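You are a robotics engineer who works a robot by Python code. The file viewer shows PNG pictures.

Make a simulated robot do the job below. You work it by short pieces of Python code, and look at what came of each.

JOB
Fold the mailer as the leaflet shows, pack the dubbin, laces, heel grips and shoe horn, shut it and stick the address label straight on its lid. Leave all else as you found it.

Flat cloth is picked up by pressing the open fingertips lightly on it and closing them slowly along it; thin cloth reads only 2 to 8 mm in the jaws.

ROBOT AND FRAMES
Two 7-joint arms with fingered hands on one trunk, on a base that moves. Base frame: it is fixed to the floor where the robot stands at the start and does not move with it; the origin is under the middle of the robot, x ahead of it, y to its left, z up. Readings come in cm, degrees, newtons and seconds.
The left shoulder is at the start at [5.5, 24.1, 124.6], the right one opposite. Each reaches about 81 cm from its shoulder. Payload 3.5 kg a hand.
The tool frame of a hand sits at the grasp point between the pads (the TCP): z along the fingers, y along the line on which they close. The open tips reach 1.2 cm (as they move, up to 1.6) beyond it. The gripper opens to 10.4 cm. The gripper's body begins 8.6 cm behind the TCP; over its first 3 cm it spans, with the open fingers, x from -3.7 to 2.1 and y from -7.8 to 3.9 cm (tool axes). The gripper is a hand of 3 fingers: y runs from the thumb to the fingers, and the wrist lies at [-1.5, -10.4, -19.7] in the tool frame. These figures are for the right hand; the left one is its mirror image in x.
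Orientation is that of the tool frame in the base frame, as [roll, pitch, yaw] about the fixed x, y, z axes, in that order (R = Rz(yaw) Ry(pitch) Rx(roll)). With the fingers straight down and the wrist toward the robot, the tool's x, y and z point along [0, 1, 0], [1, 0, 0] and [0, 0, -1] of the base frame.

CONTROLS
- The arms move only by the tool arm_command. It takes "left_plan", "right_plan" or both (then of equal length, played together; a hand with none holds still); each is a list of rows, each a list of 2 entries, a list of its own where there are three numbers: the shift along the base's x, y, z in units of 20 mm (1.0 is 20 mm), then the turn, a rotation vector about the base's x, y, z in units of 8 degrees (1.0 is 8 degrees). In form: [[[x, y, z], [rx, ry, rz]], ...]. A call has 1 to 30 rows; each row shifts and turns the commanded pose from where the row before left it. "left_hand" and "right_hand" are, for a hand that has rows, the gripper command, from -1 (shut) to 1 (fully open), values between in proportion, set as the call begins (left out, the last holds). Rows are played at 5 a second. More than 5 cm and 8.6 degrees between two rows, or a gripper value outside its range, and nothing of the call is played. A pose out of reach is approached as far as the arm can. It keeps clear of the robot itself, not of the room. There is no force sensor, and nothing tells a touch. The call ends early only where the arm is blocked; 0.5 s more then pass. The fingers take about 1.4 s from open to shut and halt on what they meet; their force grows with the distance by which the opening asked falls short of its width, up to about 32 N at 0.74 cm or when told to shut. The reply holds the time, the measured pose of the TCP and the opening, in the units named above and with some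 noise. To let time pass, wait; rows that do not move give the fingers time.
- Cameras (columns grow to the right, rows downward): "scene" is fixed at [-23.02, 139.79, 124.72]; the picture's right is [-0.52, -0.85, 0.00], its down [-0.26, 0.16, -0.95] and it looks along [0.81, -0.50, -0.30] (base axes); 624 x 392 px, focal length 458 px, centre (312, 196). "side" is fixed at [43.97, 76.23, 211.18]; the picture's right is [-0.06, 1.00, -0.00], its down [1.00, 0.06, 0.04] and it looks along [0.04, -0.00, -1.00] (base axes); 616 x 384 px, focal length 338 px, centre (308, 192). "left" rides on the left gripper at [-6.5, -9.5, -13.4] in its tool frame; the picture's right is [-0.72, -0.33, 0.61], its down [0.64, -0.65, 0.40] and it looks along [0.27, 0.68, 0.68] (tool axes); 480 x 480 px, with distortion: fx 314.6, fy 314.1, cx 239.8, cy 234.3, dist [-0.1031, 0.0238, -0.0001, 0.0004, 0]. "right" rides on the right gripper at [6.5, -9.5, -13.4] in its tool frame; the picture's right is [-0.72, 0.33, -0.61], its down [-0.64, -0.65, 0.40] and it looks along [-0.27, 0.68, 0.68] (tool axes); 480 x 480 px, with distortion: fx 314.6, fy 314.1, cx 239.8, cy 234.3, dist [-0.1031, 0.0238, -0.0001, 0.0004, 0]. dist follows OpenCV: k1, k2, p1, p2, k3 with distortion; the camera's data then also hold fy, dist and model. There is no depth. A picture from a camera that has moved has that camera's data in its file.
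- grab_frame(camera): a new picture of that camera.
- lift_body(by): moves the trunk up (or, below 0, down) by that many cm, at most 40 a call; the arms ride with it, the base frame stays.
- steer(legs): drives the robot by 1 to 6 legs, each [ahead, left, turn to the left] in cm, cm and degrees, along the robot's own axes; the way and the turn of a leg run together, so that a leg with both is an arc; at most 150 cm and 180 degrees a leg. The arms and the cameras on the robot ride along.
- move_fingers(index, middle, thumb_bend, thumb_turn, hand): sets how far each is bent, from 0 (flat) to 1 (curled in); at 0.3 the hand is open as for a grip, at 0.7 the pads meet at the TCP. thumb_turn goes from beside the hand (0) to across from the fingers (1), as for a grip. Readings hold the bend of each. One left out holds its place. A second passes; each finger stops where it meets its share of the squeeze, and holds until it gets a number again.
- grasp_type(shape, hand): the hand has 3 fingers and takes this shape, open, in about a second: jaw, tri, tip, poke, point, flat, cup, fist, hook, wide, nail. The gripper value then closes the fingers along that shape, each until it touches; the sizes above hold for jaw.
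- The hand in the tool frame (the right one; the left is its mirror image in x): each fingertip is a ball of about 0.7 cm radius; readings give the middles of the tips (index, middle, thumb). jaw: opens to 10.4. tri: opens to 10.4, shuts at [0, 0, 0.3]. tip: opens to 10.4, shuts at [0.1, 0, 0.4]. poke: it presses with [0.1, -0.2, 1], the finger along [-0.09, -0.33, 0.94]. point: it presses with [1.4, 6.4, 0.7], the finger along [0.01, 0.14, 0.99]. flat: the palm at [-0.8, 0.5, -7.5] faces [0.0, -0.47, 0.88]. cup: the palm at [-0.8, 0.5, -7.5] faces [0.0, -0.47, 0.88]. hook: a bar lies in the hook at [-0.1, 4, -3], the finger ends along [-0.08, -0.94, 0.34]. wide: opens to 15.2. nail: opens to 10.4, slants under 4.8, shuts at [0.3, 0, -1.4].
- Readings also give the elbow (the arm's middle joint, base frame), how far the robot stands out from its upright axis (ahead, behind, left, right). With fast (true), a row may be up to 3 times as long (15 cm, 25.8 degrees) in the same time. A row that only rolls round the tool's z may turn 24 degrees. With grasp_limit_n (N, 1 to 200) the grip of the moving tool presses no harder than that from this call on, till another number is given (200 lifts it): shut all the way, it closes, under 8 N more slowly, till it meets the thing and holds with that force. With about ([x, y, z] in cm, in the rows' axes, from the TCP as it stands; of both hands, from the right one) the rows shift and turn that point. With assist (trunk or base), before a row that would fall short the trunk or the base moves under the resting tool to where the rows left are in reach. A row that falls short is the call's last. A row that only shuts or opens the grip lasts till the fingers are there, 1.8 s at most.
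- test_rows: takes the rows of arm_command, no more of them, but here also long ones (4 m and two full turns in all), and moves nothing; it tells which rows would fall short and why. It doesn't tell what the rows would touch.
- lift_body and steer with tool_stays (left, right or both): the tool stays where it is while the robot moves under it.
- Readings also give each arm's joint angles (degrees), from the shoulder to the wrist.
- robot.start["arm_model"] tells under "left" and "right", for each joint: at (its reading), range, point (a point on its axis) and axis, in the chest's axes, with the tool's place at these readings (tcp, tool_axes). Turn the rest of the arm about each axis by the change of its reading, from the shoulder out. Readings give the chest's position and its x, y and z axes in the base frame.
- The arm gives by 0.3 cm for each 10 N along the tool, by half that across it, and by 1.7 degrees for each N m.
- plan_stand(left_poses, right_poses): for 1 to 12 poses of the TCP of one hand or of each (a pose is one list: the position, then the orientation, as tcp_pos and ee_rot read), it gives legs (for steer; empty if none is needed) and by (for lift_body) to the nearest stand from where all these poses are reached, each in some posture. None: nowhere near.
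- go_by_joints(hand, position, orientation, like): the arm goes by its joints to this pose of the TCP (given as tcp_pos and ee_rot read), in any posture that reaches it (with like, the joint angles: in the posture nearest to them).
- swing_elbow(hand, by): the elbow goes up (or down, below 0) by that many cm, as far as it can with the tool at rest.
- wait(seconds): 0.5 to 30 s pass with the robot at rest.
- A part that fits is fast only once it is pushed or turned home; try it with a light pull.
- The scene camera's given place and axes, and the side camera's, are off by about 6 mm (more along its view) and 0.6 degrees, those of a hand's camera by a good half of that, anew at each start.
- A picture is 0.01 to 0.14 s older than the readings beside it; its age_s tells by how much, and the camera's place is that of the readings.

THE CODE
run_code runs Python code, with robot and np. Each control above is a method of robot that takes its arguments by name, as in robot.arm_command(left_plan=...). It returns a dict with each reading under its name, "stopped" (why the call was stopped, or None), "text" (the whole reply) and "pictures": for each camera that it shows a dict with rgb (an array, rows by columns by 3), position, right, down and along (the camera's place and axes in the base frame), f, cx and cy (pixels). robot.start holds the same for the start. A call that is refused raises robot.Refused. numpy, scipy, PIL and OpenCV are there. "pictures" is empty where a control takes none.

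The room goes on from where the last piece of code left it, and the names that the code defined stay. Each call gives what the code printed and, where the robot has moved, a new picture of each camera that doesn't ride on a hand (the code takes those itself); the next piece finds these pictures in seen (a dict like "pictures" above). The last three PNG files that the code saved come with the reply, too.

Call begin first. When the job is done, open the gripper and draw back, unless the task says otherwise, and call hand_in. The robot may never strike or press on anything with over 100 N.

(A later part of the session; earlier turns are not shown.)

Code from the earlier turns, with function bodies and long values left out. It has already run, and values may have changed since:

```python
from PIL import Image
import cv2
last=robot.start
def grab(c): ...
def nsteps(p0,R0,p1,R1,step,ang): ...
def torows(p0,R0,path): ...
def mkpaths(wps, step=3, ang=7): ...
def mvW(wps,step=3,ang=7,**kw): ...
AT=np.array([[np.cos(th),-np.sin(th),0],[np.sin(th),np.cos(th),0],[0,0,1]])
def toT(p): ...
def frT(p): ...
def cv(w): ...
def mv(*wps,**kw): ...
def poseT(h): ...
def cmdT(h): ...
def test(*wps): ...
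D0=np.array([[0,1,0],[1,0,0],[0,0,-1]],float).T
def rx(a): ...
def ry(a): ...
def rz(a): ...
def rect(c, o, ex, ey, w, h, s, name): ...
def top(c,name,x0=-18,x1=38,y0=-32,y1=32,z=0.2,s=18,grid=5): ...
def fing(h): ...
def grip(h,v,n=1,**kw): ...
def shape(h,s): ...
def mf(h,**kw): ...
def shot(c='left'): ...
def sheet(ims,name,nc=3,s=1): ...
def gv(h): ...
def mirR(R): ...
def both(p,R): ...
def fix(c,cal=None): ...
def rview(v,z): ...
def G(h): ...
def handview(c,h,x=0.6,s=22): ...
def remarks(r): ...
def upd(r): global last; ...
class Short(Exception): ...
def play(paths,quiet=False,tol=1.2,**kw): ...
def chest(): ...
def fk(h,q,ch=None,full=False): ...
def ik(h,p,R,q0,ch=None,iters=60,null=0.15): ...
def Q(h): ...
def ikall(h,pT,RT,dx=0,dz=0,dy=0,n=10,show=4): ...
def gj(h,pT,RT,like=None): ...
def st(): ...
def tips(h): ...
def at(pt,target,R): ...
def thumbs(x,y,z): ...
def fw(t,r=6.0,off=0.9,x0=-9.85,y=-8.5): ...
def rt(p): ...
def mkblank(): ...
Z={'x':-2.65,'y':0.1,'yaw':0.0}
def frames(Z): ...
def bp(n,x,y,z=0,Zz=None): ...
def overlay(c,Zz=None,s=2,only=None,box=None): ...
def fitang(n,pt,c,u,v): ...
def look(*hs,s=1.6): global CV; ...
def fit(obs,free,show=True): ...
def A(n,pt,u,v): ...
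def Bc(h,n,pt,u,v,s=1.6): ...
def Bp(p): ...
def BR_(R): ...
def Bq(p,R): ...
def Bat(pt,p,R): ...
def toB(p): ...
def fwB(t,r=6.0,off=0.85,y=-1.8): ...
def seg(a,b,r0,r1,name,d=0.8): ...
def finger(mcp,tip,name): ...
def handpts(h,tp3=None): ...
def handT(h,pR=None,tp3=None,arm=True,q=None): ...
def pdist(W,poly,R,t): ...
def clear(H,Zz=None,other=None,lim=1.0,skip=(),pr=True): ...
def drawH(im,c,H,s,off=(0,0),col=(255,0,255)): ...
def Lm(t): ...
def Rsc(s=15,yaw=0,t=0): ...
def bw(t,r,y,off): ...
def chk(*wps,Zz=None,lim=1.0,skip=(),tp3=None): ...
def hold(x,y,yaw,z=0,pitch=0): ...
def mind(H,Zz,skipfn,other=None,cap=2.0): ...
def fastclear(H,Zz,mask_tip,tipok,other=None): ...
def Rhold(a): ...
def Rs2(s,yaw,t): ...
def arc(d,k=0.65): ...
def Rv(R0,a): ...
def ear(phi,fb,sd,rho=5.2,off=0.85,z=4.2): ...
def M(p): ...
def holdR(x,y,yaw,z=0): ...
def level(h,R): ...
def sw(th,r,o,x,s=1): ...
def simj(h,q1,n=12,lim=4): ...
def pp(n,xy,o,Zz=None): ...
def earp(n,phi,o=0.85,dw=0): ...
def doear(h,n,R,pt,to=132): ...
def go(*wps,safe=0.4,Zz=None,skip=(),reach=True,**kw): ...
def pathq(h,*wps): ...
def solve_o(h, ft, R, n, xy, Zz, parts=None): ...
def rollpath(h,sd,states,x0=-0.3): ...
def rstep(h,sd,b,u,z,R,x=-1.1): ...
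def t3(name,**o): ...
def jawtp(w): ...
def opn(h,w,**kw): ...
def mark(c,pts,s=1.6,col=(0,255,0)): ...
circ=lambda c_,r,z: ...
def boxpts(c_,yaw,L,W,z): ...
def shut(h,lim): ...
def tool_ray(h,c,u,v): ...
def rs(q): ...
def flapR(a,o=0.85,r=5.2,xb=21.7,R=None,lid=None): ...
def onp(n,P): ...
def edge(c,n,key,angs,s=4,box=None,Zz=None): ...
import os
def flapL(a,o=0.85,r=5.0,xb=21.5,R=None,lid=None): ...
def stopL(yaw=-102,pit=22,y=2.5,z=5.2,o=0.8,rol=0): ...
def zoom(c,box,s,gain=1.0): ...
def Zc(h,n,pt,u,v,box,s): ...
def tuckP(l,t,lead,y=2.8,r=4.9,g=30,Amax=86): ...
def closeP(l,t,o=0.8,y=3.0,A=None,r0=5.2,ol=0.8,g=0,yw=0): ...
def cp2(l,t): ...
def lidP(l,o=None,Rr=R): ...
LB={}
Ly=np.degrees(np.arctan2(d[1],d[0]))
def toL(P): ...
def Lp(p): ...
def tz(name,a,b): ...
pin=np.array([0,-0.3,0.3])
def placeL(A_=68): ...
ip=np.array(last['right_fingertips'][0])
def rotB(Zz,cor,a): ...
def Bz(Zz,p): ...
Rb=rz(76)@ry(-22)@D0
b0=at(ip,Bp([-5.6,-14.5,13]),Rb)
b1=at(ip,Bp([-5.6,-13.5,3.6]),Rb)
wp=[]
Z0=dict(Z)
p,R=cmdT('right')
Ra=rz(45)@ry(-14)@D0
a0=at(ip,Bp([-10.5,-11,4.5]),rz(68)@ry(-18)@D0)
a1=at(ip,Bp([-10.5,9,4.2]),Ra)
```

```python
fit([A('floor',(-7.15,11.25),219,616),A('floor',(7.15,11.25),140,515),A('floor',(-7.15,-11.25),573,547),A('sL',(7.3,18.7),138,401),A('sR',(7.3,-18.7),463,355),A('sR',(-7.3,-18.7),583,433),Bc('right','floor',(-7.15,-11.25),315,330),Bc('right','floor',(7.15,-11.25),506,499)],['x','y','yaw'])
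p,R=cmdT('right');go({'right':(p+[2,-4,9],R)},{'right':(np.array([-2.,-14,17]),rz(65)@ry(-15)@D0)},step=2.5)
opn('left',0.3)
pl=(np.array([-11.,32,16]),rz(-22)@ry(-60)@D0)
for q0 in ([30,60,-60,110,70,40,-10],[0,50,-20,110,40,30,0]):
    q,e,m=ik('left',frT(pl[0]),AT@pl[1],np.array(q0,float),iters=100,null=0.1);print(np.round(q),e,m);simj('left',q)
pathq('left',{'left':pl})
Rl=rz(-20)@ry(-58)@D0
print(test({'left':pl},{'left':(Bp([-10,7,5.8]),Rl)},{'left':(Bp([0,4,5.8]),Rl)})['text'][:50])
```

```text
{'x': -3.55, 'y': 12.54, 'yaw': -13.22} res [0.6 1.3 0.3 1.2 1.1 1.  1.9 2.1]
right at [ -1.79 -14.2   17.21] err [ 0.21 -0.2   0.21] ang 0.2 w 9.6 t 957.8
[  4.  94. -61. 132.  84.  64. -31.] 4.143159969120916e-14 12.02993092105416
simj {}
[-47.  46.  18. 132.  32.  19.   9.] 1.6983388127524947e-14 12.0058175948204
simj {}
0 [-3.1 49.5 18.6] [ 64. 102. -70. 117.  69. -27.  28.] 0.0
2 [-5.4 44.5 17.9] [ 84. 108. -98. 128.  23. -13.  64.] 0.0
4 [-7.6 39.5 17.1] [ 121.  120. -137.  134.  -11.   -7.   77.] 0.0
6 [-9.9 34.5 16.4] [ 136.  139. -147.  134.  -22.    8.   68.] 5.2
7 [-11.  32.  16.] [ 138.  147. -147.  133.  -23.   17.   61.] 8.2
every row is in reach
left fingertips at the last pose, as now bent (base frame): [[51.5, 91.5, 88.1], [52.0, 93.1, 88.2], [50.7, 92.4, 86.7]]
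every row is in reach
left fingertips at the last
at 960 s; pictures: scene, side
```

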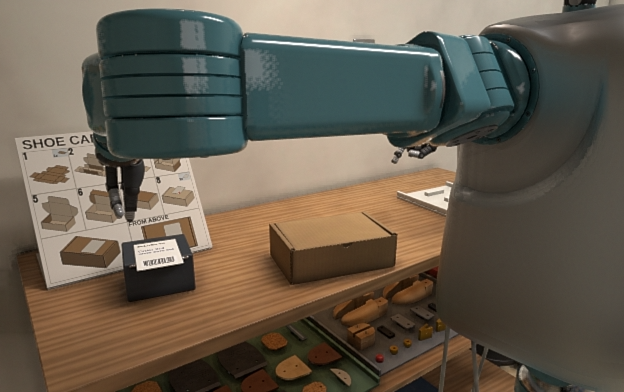

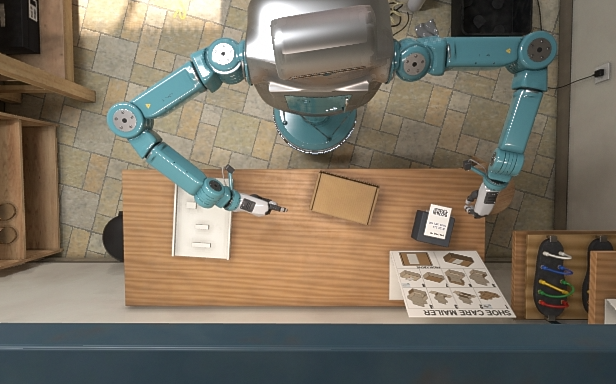

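```python
pl=(np.array([-9.,33,15]),rz(-22)@ry(-60)@D0)
q,e,m=ik('left',frT(pl[0]),AT@pl[1],np.array([5,70,-40,125,62,40,-12.]),iters=100,null=0.0);print(np.round(q),e,m)
if simj('left',q,lim=6)>3: gj('left',*pl,like=q)
st()
w=[{'left':(Bp([-10.5,8,7.5]),Rl)},{'left':(Bp([-10,7,5.6]),Rl)}]
chk(*w,lim=2.5);pathq('left',*w,{'left':(Bp([0,4,5.8]),Rl)})
```

```text
[-19.  92. -35. 127.  84.  62. -27.] 3.34348466562488e-14 16.80240411935617
simj {}
left [-8.98 32.99 14.97] [  5.8  90.8 -59.4 126.9  83.8  60.4 -27.3]
base [5.88, 75.89, 3.4] chest [-44.12   2.49  39.29] [-30.7, 44.8]
left [-8.98 32.99 14.97] [  5.8  90.8 -59.4 126.9  83.8  60.4 -27.3] elbow [-40.77  56.7   36.54]
right [ -1.74 -14.37  16.93] [ 100.2   65.1 -104.9  114.1  111.8  -30.   -32.1] elbow [-26.51 -47.44  38.95]
chk n 6 {'l:midT/F': (0.5, 5), 'l:idxT/F': (0.9, 5), 'l:midT/tuck': (1.3, 5), 'l:mid2/F': (1.4, 5), 'l:midT/lid': (1.5, 5), 'l:idxT/tuck': (1.6, 5), 'l:idx2/F': (1.7, 5), 'l:thT/F': (1.8, 5), 'l:idxT/lid': (1.8, 5), 'l:midT/eFL': (2.0, 4), 'l:midT/sL': (2.1, 3), 'l:midT/pL': (2.3, 4), 'l:midT/iL': (2.3, 4), 'l:mid2/lid': (2.3, 5), 'l:mid2/tuck': (2.3, 5), 'l:thT/eFL': (2.4, 3), 'l:thT/tuck': (2.4, 5)} margin {'left': 16} err {'left': np.float64(0.0)}
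0 [-9.6 30.9 13.5] [  5.  86. -60. 127.  84.  59. -33.] 0.0
2 [-10.8  26.8  10.5] [  3.  76. -61. 127.  85.  58. -43.] 0.0
4 [-11.9  22.7   7.5] [  2.  66. -63. 125.  85.  56. -52.] 0.0
6 [-9.4 20.3  5.6] [  5.  58. -62. 119.  86.  52. -54.] 0.0
8 [-4.9 17.7  5.8] [ 10.  51. -59. 115.  91.  45. -59.] 0.0
9 [-2.6 16.4  5.8] [ 13.  47. -58. 113.  94.  42. -61.] 0.0
at 963 s; pictures: scene, side
```

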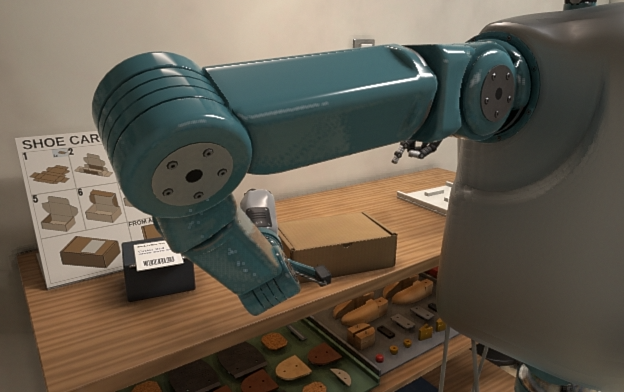

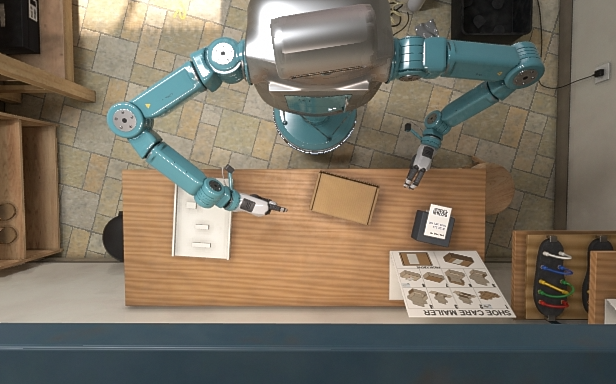

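```python
fl=np.array(last['left_fingertips'][:2]).mean(0);print(fl)
Z0=dict(Z);wp=[]
def pushA(a,x=-8.35):
    Zz=rotB(Z0,(0,-25),a);return at(fl,Bz(Zz,[x,7,5.6]),rz(Zz['yaw']-4)@ry(-56)@D0),Zz
for a in (0,-6,-12,-17):
    pr,Zz=pushA(a);wp.append({'left':pr});print(round(Zz['x'],1),round(Zz['y'],1),Zz['yaw'],end=' ');clear(handT('left',pr),Zz,lim=1.5)
pre=pushA(0,-10.5)[0]
go({'left':(pre[0]+[0,1,3],pre[1])},{'left':pre},step=2)
mv(*wp,step=0.55)
pr,Zz=pushA(-17,-11);Z.update(Zz);mv({'left':(pr[0]+[0,0,2],pr[1])},step=1)
look('left','right');st()
```

```text
[0.19 0.88 0.4 ]
-3.6 12.5 -13.22     {'midT/F': -0.2, 'idxT/F': 0.0, 'midT/tuck': 0.5, 'mid2/F': 0.6, 'idxT/tuck': 0.7, 'idx2/F': 0.8, 'thT/F': 1.1, 'midT/lid': 1.1, 'idxT/lid': 1.3, 'mid2/lid': 1.4, 'mid2/tuck': 1.4}
-1.0 11.8 -19.22     {'midT/F': -0.2, 'idxT/F': 0.0, 'midT/tuck': 0.5, 'mid2/F': 0.6, 'idxT/tuck': 0.7, 'idx2/F': 0.8, 'thT/F': 1.1, 'midT/lid': 1.1, 'idxT/lid': 1.3, 'mid2/lid': 1.4, 'mid2/tuck': 1.4}
1.4 10.8 -25.22     {'midT/F': -0.2, 'idxT/F': 0.0, 'midT/tuck': 0.5, 'mid2/F': 0.6, 'idxT/tuck': 0.7, 'idx2/F': 0.8, 'thT/F': 1.1, 'midT/lid': 1.1, 'idxT/lid': 1.3, 'mid2/lid': 1.4, 'mid2/tuck': 1.4}
3.3 9.8 -30.22     {'midT/F': -0.2, 'idxT/F': 0.0, 'midT/tuck': 0.5, 'mid2/F': 0.6, 'idxT/tuck': 0.7, 'idx2/F': 0.8, 'thT/F': 1.1, 'midT/lid': 1.1, 'idxT/lid': 1.3, 'mid2/lid': 1.4, 'mid2/tuck': 1.4}
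left at [-13.    21.83   5.19] err [0.01 0.01 0.1 ] ang 0.4 w 0.25 t 965.4
left at [-1.04 20.48  5.21] err [0.12 0.11 0.12] ang 0.3 w 0.28 t 970.5
left at [-3.49 21.8   7.2 ] err [-0.04  0.1   0.11] ang 0.4 w 0.28 t 971.7
base [5.88, 75.89, 3.4] chest [-44.11   2.49  39.27] [-30.6, 44.8]
left [-3.49 21.8   7.2 ] [ 22.8  64.9 -65.1 111.9  75.3  35.7 -27.5] elbow [-36.82  52.65  24.79]
right [ -1.74 -14.37  16.93] [ 100.2   65.1 -104.9  114.2  111.8  -30.   -32.1] elbow [-26.51 -47.44  38.95]
at 972 s; pictures: scene, side, a.png, b.png
```

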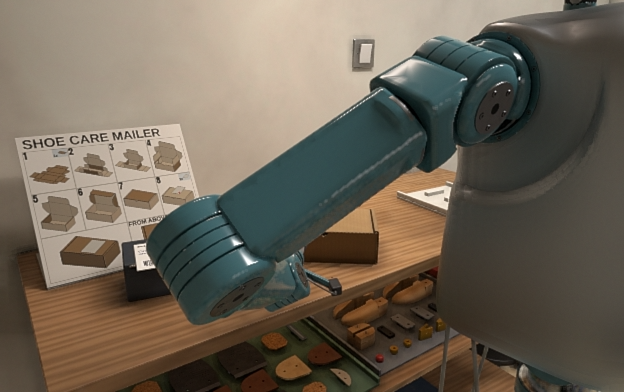

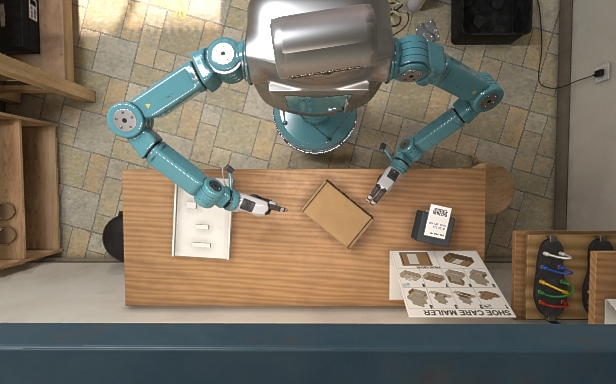

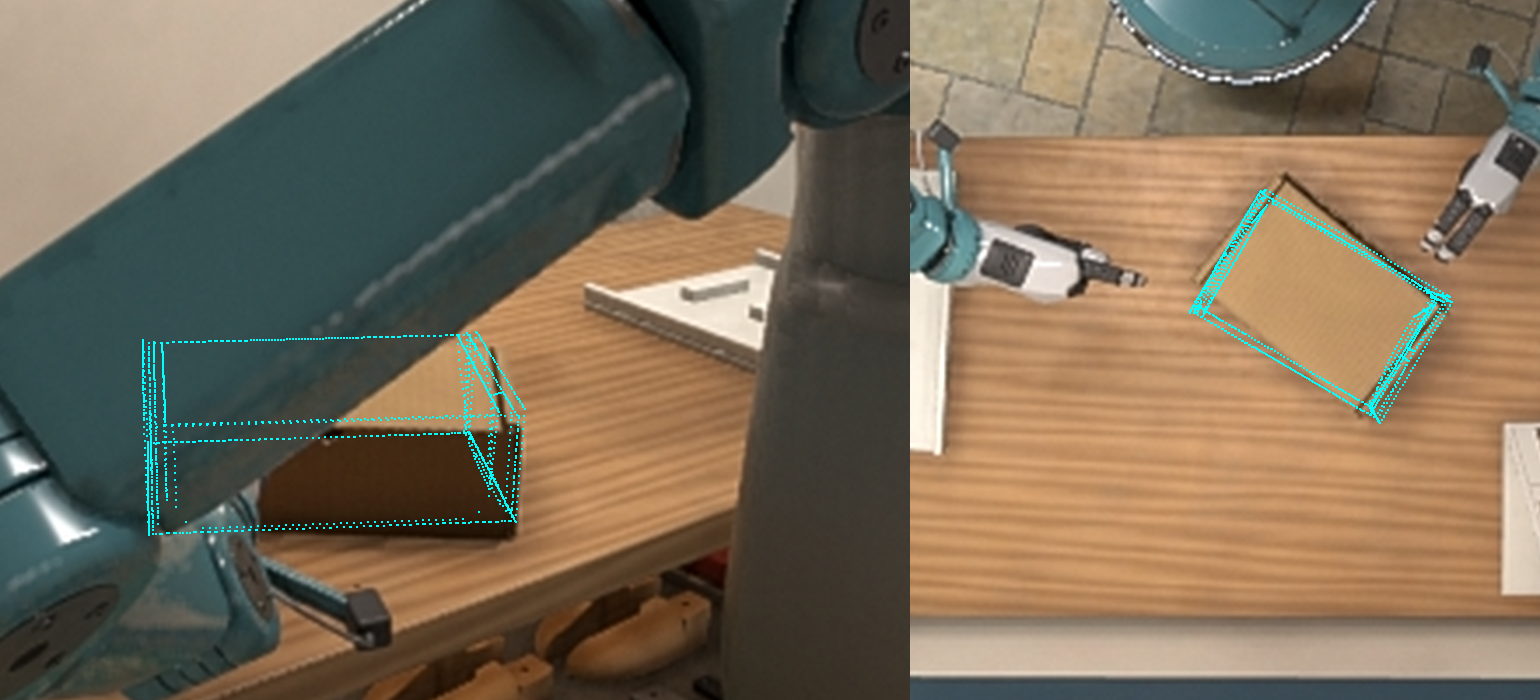

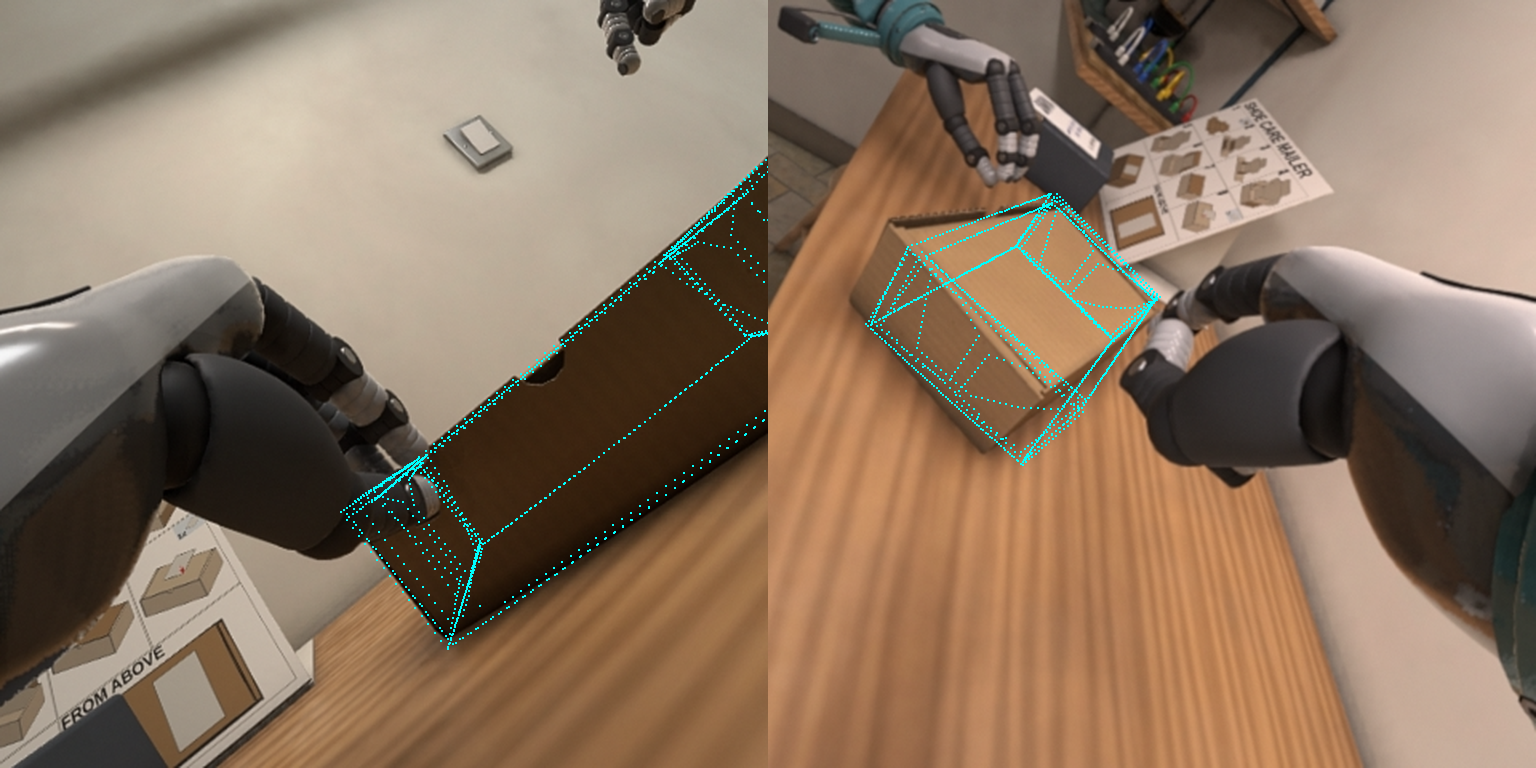

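```python
Z.update(x=2,y=10,yaw=-38)
fit([A('floor',(-7.15,-11.25),515,537),A('sR',(-7.3,-18.7),516,427),A('sR',(7.3,-18.7),1194,274),A('sR',(-7.3,-18.7),1284,174),Bc('right','floor',(-7.15,-11.25),850,300),Bc('right','floor',(7.15,-11.25),985,453),Bc('right','sR',(-7.3,-18.7),888,221),Bc('right','sR',(7.3,-18.7),1041,404),Bc('right','sL',(7.3,18.7),1158,293),Bc('left','floor',(-7.15,11.25),446,638)],['x','y','yaw'])
Rg=rz(Ly)@ry(-68)@D0
g0=at(pin,Lp([-10.5,0,9.0]),Rg)
m0=(np.array([-7.,33,10]),rz(-22)@ry(-62)@D0)
chk({'left':m0},{'left':g0},lim=3);pathq('left',{'left':m0},{'left':g0})
go({'left':m0},{'left':g0},step=2.2,safe=1.5)
opn('left',3.0)
r1=(np.array([3.,20,19]),rz(66)@ry(-20)@D0)
go({'right':r1},step=3,safe=2)
TV=[G('left'),G('right'),G('scene'),G('side')]
C4=np.array([LB[k] for k in('FL','FR','BR','BL')])
Image.fromarray(np.hstack([mark(TV[0],C4),mark(TV[1],C4)])).save('b.png');st();print(fing('left'))
```

```text
{'x': 2.35, 'y': 9.66, 'yaw': -38.73} res [ 0.3  2.4  3.2  1.9  1.1  0.6  0.2  4.4 10.3  1.5]
chk n 11 {} margin {'left': 30} err {'left': np.float64(0.0)}
0 [-4.2 24.   7.7] [ 20.  68. -64. 112.  75.  40. -27.] 0.0
2 [-5.6 28.5  8.8] [ 15.  74. -63. 114.  76.  49. -25.] 0.0
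4 [-7. 33. 10.] [ 10.  79. -63. 114.  77.  59. -23.] 0.0
6 [-6.5 38.1  9.8] [  9.  81. -62. 107.  75.  65. -16.] 0.0
8 [-6.  43.2  9.6] [  8.  81. -61.  99.  75.  70.  -9.] 0.0
10 [-5.5 48.2  9.4] [  7.  80. -60.  90.  75.  73.  -2.] 0.0
left at [-5.47 48.36  9.37] err [ 0.    0.13 -0.02] ang 0.4 w 0.28 t 974.8
right at [ 2.97 19.99 18.93] err [-0.03 -0.01 -0.07] ang 0.1 w 9.6 t 978.8
base [5.88, 75.89, 3.4] chest [-44.07   2.49  39.06] [-30.6, 44.8]
left [-5.57 48.28  9.45] [  8.7  80.7 -61.9  90.7  75.3  73.6  -2.5] elbow [-40.66  56.3   31.5 ]
right [ 2.97 19.99 18.93] [  99.8    5.6 -102.8   82.    72.9  -22.7   25.6] elbow [-11.34 -21.51  39.53]
('jaw', 2.86, [0.59, 0.58, 0.59, 1.0], [[-0.62, 2.18, 0.35], [1.09, 2.19, 0.42], [0.03, -2.27, 0.31]])
at 979 s; pictures: scene, side, b.png
```

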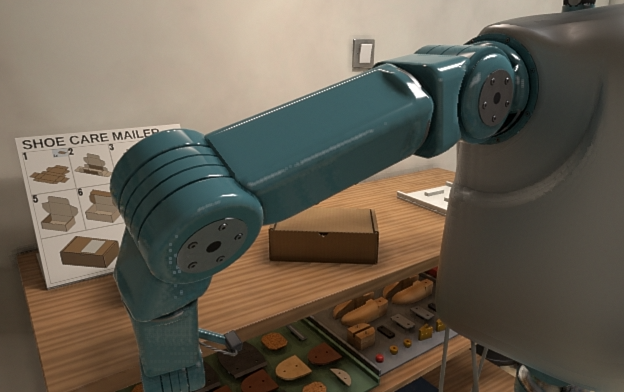

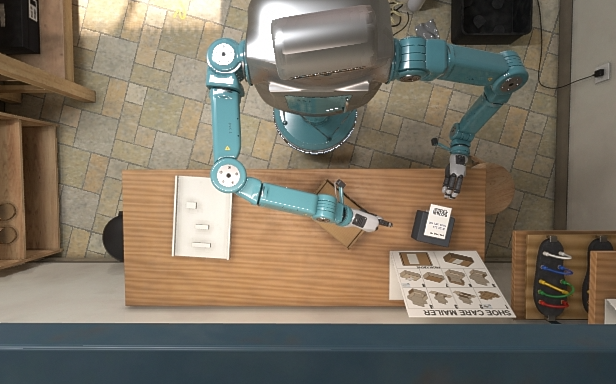

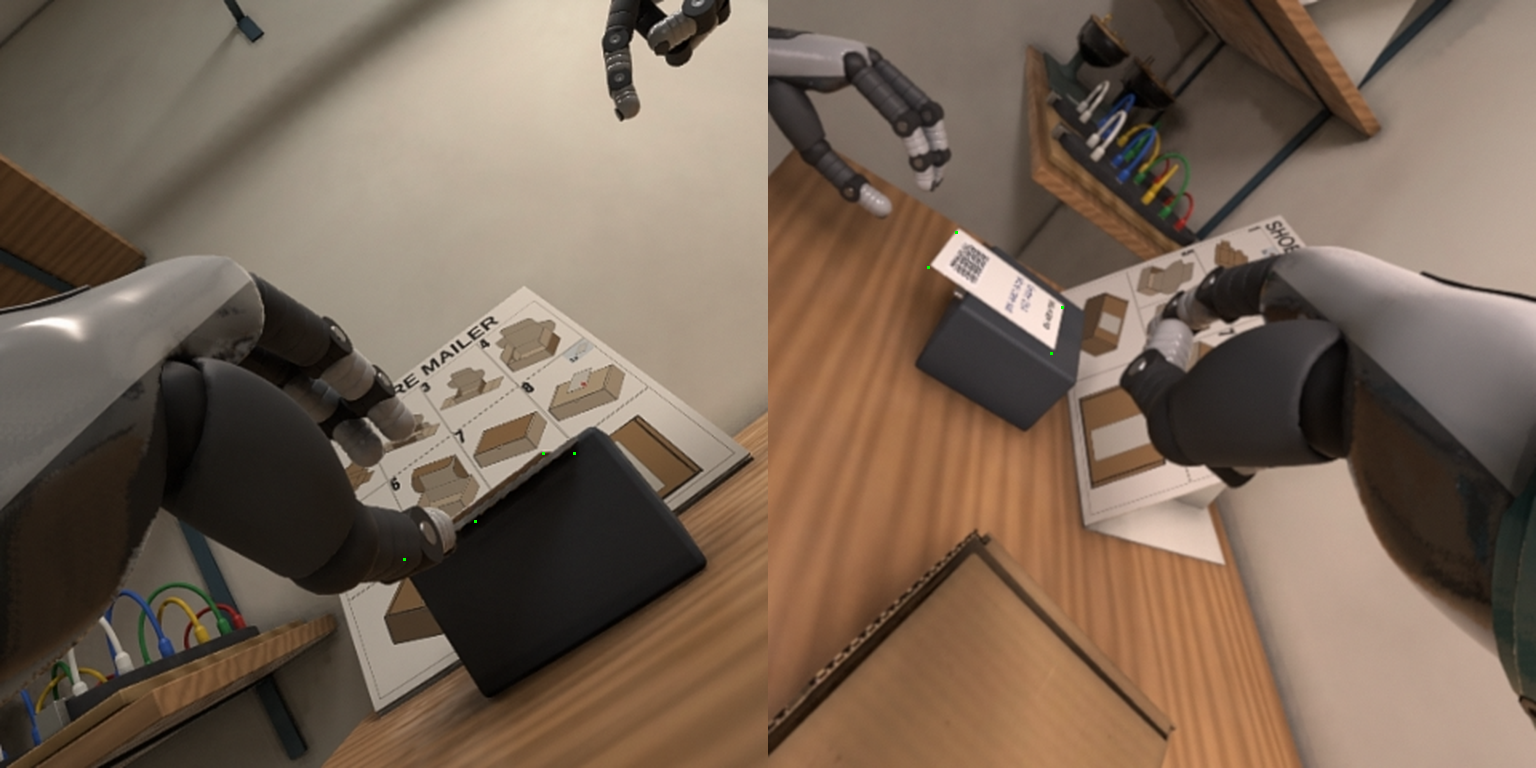

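```python
r2=(np.array([12.,22,17]),rz(38)@ry(-12)@D0)
chk({'right':r2},lim=4)
go({'right':r2},step=2.5,safe=2)
c=G('right');CV['right']=c
Image.fromarray(np.hstack([zoom(c,(0,0,480,480),1.6),zoom(TV[0],(250,240,410,400),4.8,1.8)])).save('b.png');st()
```

```text
chk n 4 {} margin {'right': 9} err {'right': np.float64(0.0)}
right at [12.15 21.78 16.93] err [ 0.15 -0.22 -0.07] ang 0.5 w 9.6 t 980.2
base [5.88, 75.89, 3.4] chest [-44.03   2.51  39.09] [-30.6, 44.8]
left [-5.52 48.28  9.42] [  8.7  80.6 -61.9  90.6  75.3  73.6  -2.5] elbow [-40.72  55.79  31.43]
right [12.15 21.78 16.93] [ 91.8 -13.2 -92.   49.3  58.9 -43.   38.4] elbow [-13.67 -11.7   36.06]
at 980 s; pictures: scene, side, b.png
```

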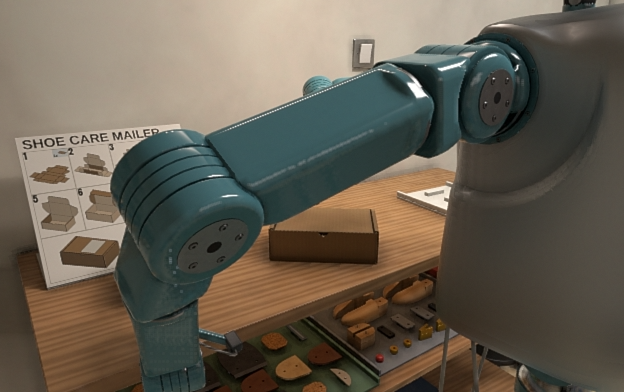

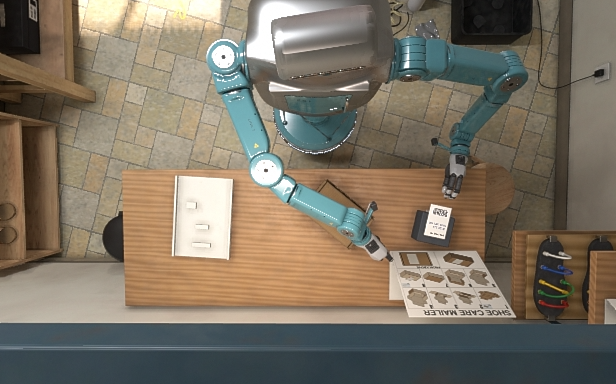

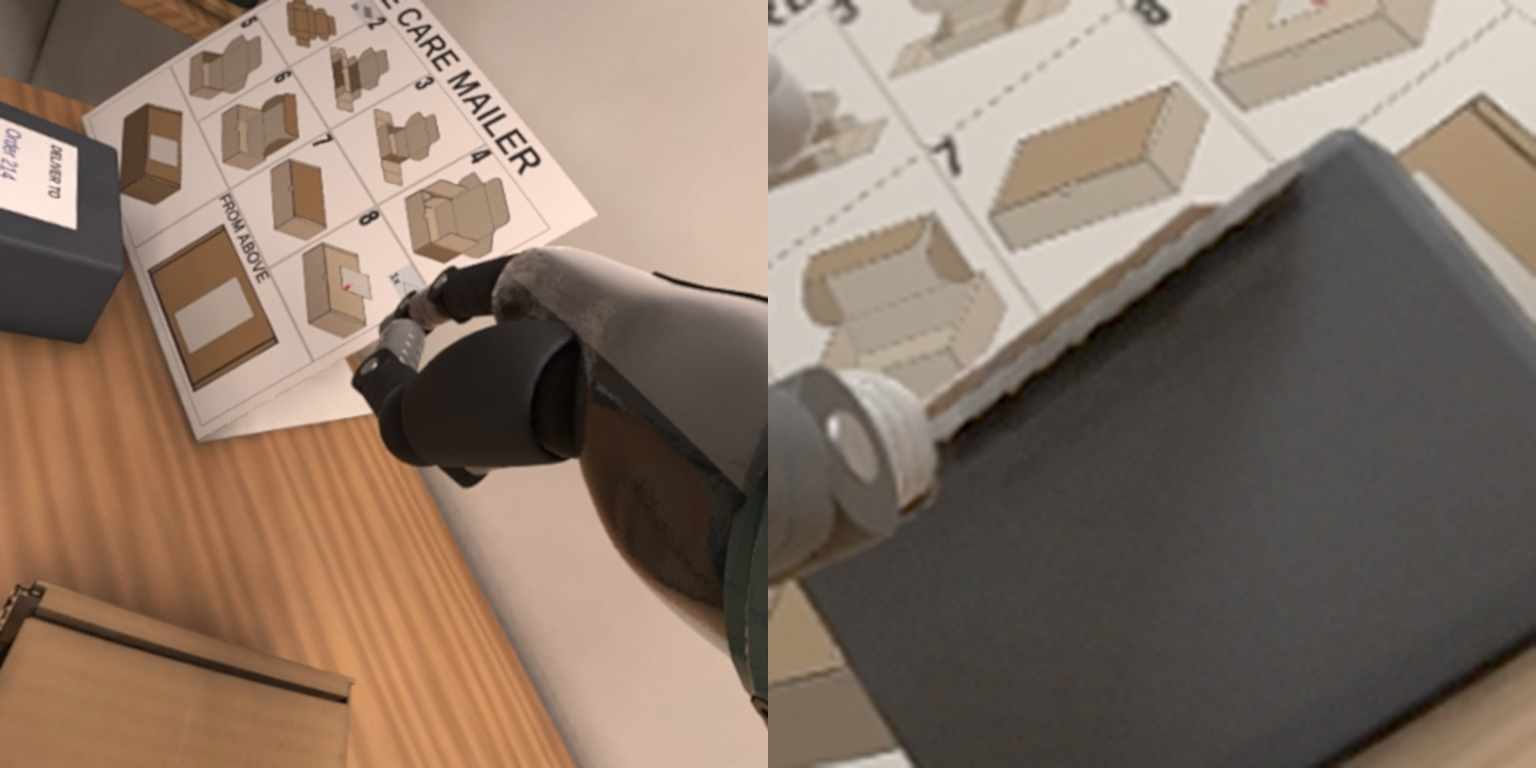

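```python
K=np.array([[c['f'],0,c['cx']],[0,c.get('fy',c['f']),c['cy']],[0,0,1.]]);D=np.array(c['dist'],float)
def homo(c,pts16,dst,size):
    P=cv2.undistortPoints((np.array(pts16,float)/1.6-0.5).reshape(-1,1,2),K,D).reshape(-1,2)
    H=cv2.getPerspectiveTransform(np.float32(dst),np.float32(P))
    X,Y=np.meshgrid(np.arange(size[0]),np.arange(size[1]));q=np.stack([X,Y,np.ones_like(X)],-1).reshape(-1,3)@H.T;q=q/q[:,2:]
    uv=cv2.projectPoints(q.astype(float),np.zeros(3),np.zeros(3),K,D)[0].reshape(size[1],size[0],2).astype(np.float32)
    return cv2.remap(np.ascontiguousarray(c['rgb']),uv[...,0],uv[...,1],cv2.INTER_CUBIC)
s_=24
im=homo(c,[(222,225),(278,342),(194,391),(148,271)],[(800,150),(800+22.7*s_,150),(800+22.7*s_,150+14.6*s_),(800,150+14.6*s_)],(1450,640))
Image.fromarray(im).save('d.png')
```

```text
at 980 s; pictures: d.png
```

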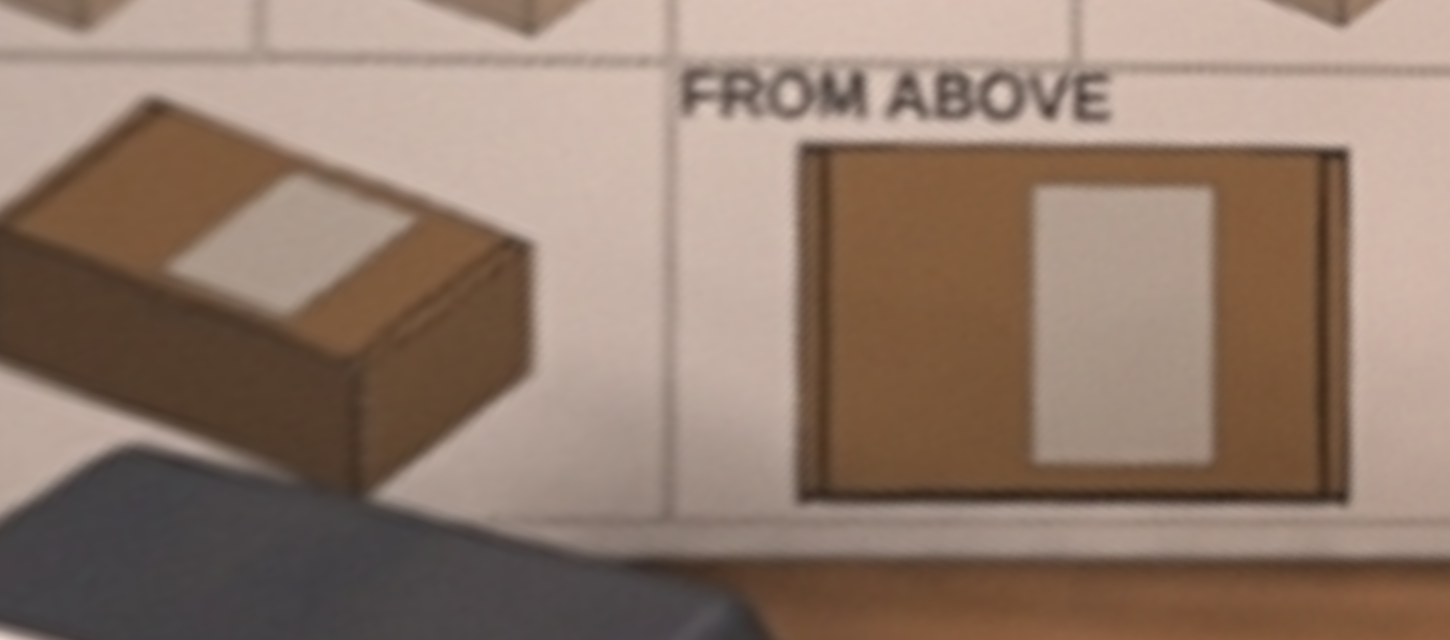

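```python
s_=16
im=homo(c,[(222,225),(278,342),(194,391),(148,271)],[(640,700),(640+22.7*s_,700),(640+22.7*s_,700+14.6*s_),(640,700+14.6*s_)],(1150,1000))
im=np.clip(255*(im/200.)**(1/1.3),0,255).astype(np.uint8)
Image.fromarray(im).save('d.png')
print([f for f in os.listdir('.') if f.endswith('.png')])
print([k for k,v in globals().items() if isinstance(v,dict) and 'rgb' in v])
```

```text
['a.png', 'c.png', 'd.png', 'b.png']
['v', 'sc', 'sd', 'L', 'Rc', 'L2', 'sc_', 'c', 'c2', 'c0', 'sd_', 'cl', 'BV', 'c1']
at 980 s; pictures: d.png
```

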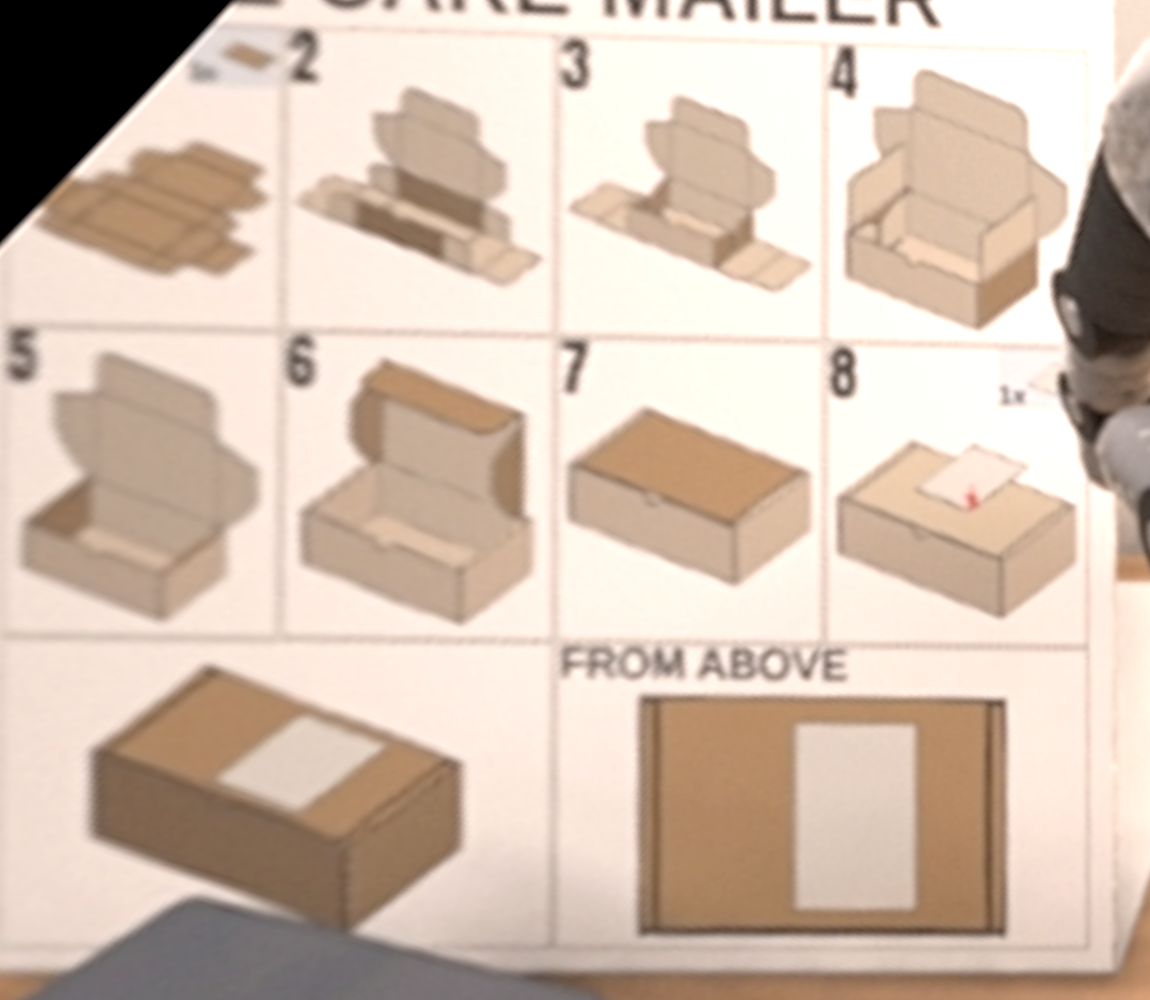

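```python
r1=(np.array([3.,22,16]),rz(70)@ry(-25)@D0)
go({'right':r1},step=2.5,safe=2)
g1=at(pin,Lp([-8,0,7.55]),Rg);g2=at(pin,Lp([-4.6,0,7.52]),Rg)
chk({'left':g1},{'left':g2},lim=3)
go({'left':g1},{'left':g2},step=0.8,safe=0.5)
def two(bl=(200,190,420,410),br=(40,60,240,260),g=1.6,name='b.png'):
    global TV
    TV=[G('left'),G('right'),G('scene'),G('side')]
    Image.fromarray(np.hstack([zoom(TV[0],bl,768/(bl[3]-bl[1]),g),zoom(TV[1],br,768/(br[3]-br[1]),g)])).save(name)
two();st();print([toL(t) for t in tips('left')])
```

```text
right at [ 3.02 21.79 15.87] err [ 0.02 -0.21 -0.13] ang 0.2 w 9.6 t 981.6
chk n 3 {'l:midT/disp': (1.7, 2), 'l:thT/disp': (1.7, 2), 'l:idxT/disp': (1.8, 2)} margin {'left': 46} err {'left': np.float64(0.0)}
left at [ 0.39 46.99  7.83] err [ 0.1   0.03 -0.08] ang 0.2 w 2.86 t 983.7
base [5.88, 75.89, 3.4] chest [-44.21   2.55  39.34] [-30.6, 44.8]
left [ 0.39 46.99  7.83] [ 19.3  71.1 -62.6  81.2  71.5  64.5   0.2] elbow [-38.41  54.44  27.88]
right [ 3.02 21.78 15.87] [ 87.7   4.5 -95.7  76.4  74.8 -19.9   8.6] elbow [-12.38 -20.96  33.78]
[array([-3.53, -0.56,  9.72]), array([-3.46,  1.14,  9.7 ]), array([-5.25,  0.08,  5.61])]
at 984 s; pictures: scene, side, b.png
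```

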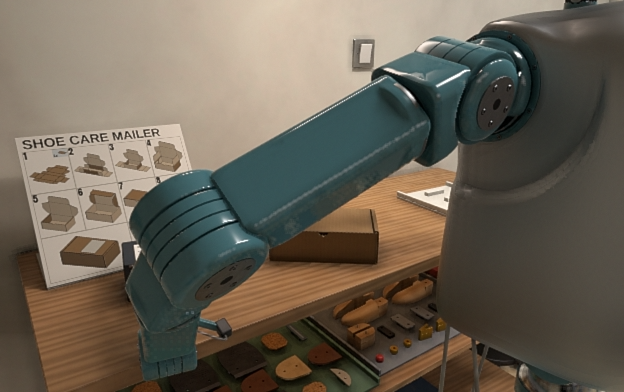

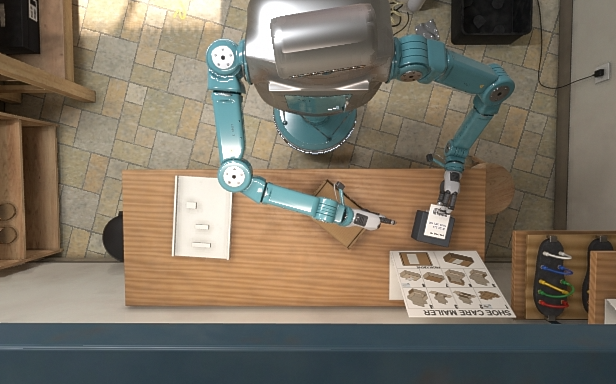

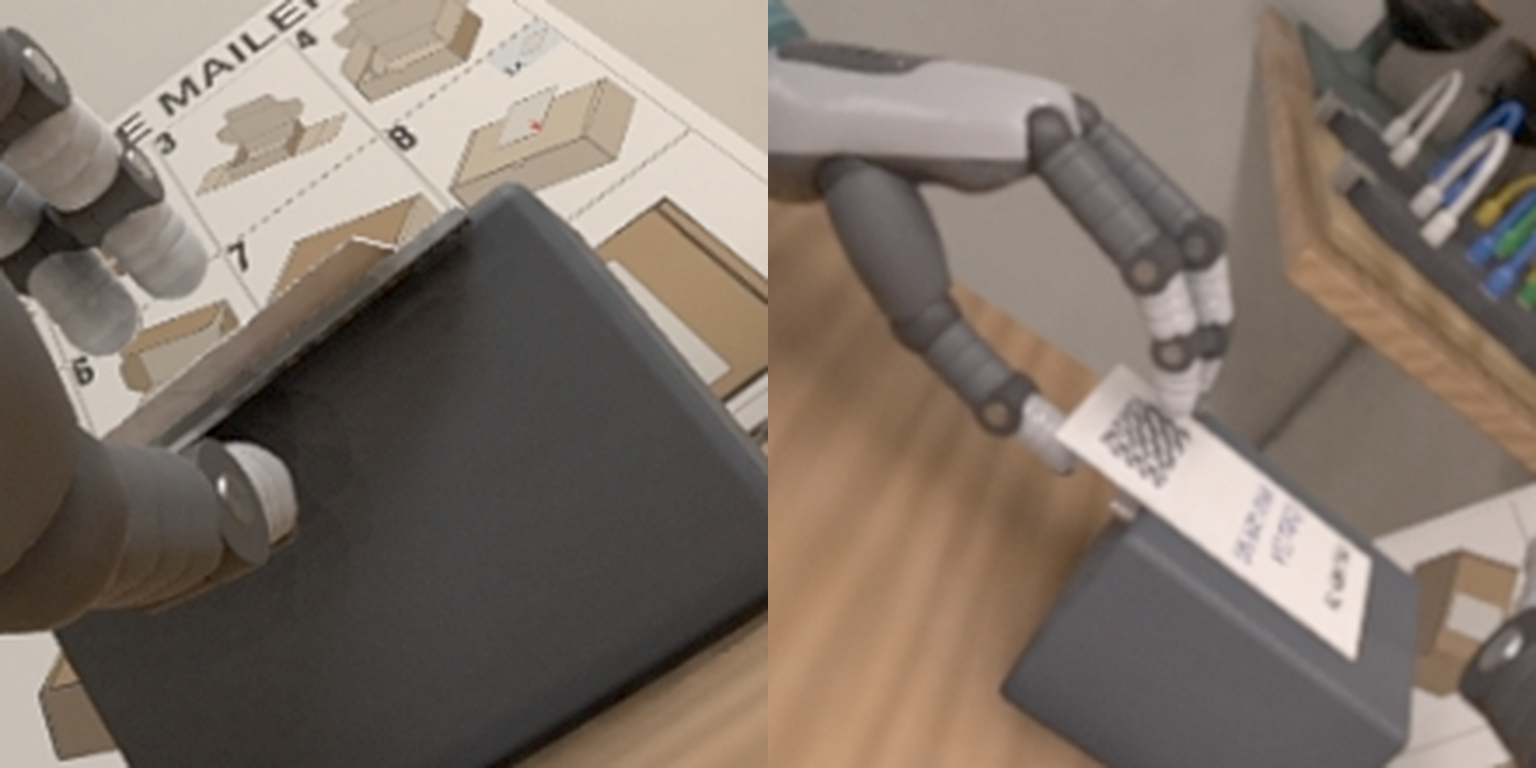

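```python
g3=at(pin,Lp([-4.3,0,7.55]),Rg);mv({'left':g3},step=0.3)
opn('left',1.2)
print([toL(t) for t in tips('left')])
shut('left',7)
two();st();print([toL(t) for t in tips('left')])
```

```text
left at [ 0.71 46.85  7.95] err [ 0.13 -0.04  0.01] ang 0.2 w 2.86 t 984.5
[array([-3.34, -0.62,  9.01]), array([-3.45,  1.06,  9.07]), array([-4.63,  0.01,  6.34])]
shut ('jaw', 0.02, [0.71, 0.71, 0.69, 1.0], [[-0.64, 0.51, 0.44], [1.04, 0.51, 0.41], [0.06, -0.81, 0.27]])
base [5.88, 75.89, 3.4] chest [-44.22   2.55  39.34] [-30.6, 44.8]
left [ 0.69 46.85  7.92] [ 19.6  70.9 -62.5  81.1  71.5  64.1   0.1] elbow [-38.32  54.1   27.3 ]
right [ 3.   21.8  15.87] [ 87.7   4.5 -95.7  76.4  74.8 -19.9   8.6] elbow [-12.38 -20.96  33.78]
[array([-3.75, -0.66,  8.23]), array([-3.78,  1.02,  8.24]), array([-4.41,  0.04,  7.07])]
at 988 s; pictures: scene, side, b.png
```

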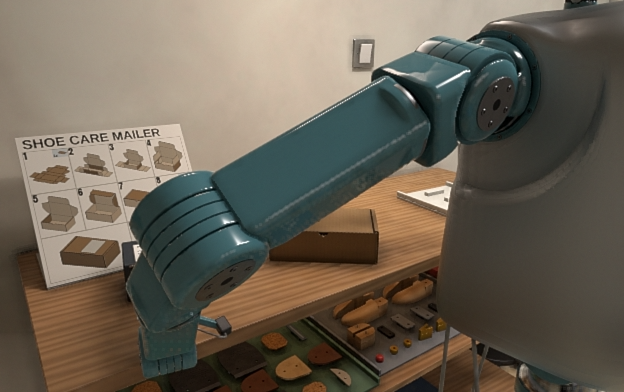

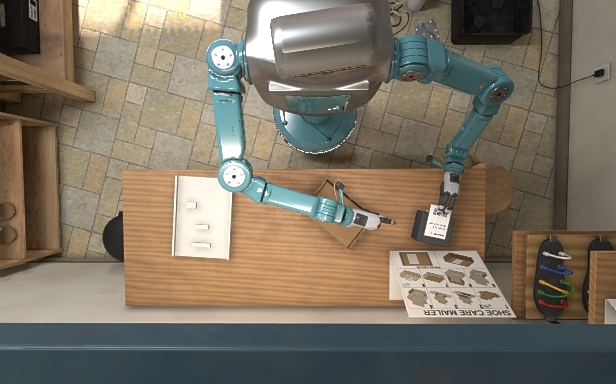

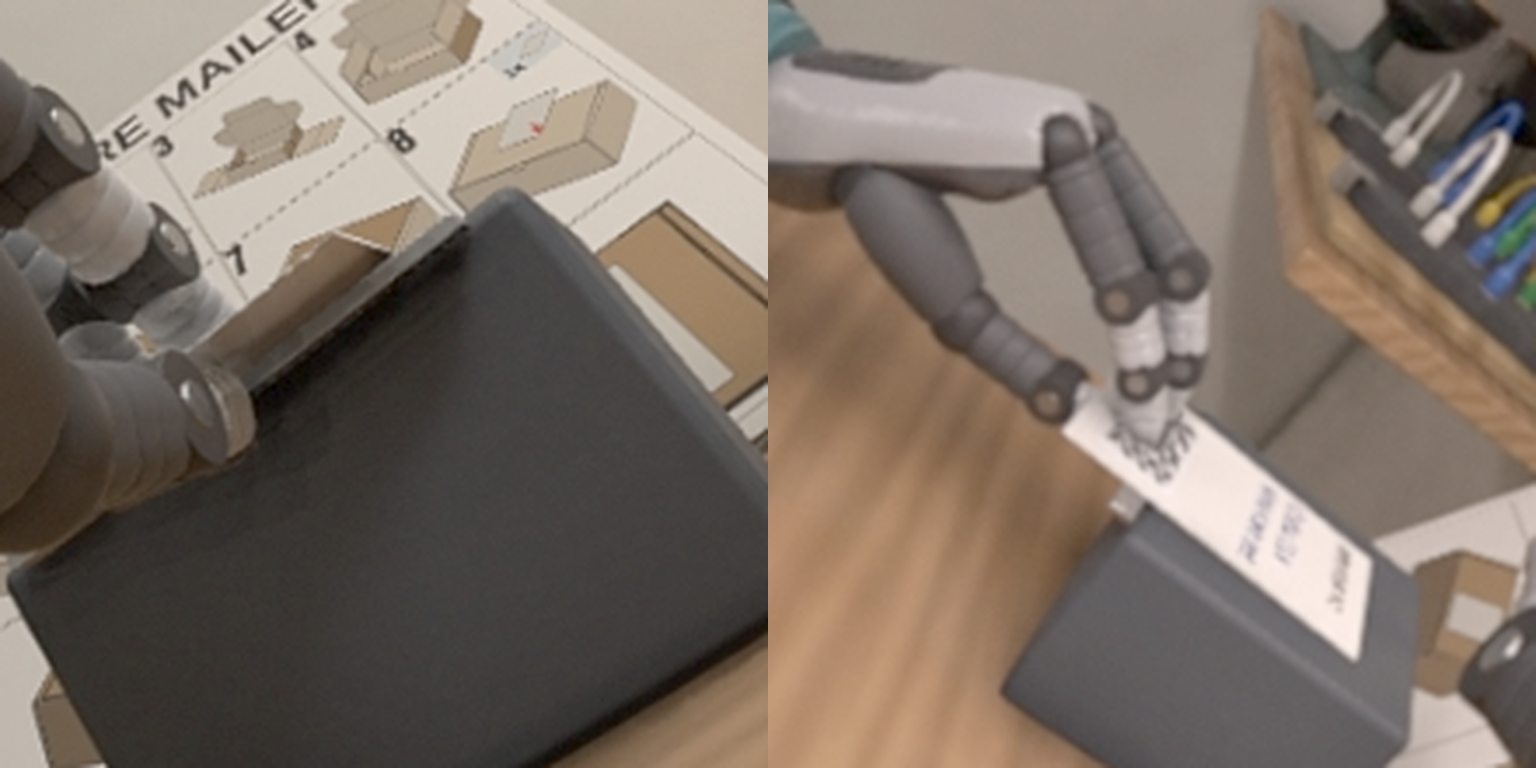

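```python
p,R=cmdT('left');mv({'left':(p+rz(Ly)@[0.1,0,2.0],R)},step=0.3)
two();st();print(fing('left'))
```

```text
left at [ 0.82 47.08  9.99] err [0.15 0.21 0.05] ang 0.3 w 0.02 t 989.7
base [5.88, 75.89, 3.4] chest [-44.22   2.55  39.34] [-30.6, 44.8]
left [ 0.82 47.08  9.99] [ 19.3  74.3 -61.4  85.7  73.5  62.6  -1.2] elbow [-38.76  54.71  28.85]
right [ 3.   21.8  15.87] [ 87.7   4.5 -95.7  76.4  74.8 -19.9   8.6] elbow [-12.38 -20.96  33.78]
('jaw', 0.02, [0.71, 0.71, 0.71, 1.0], [[-0.57, 0.37, 0.35], [1.04, 0.51, 0.41], [0.04, -0.74, 0.29]])
at 990 s; pictures: scene, side, b.png
```

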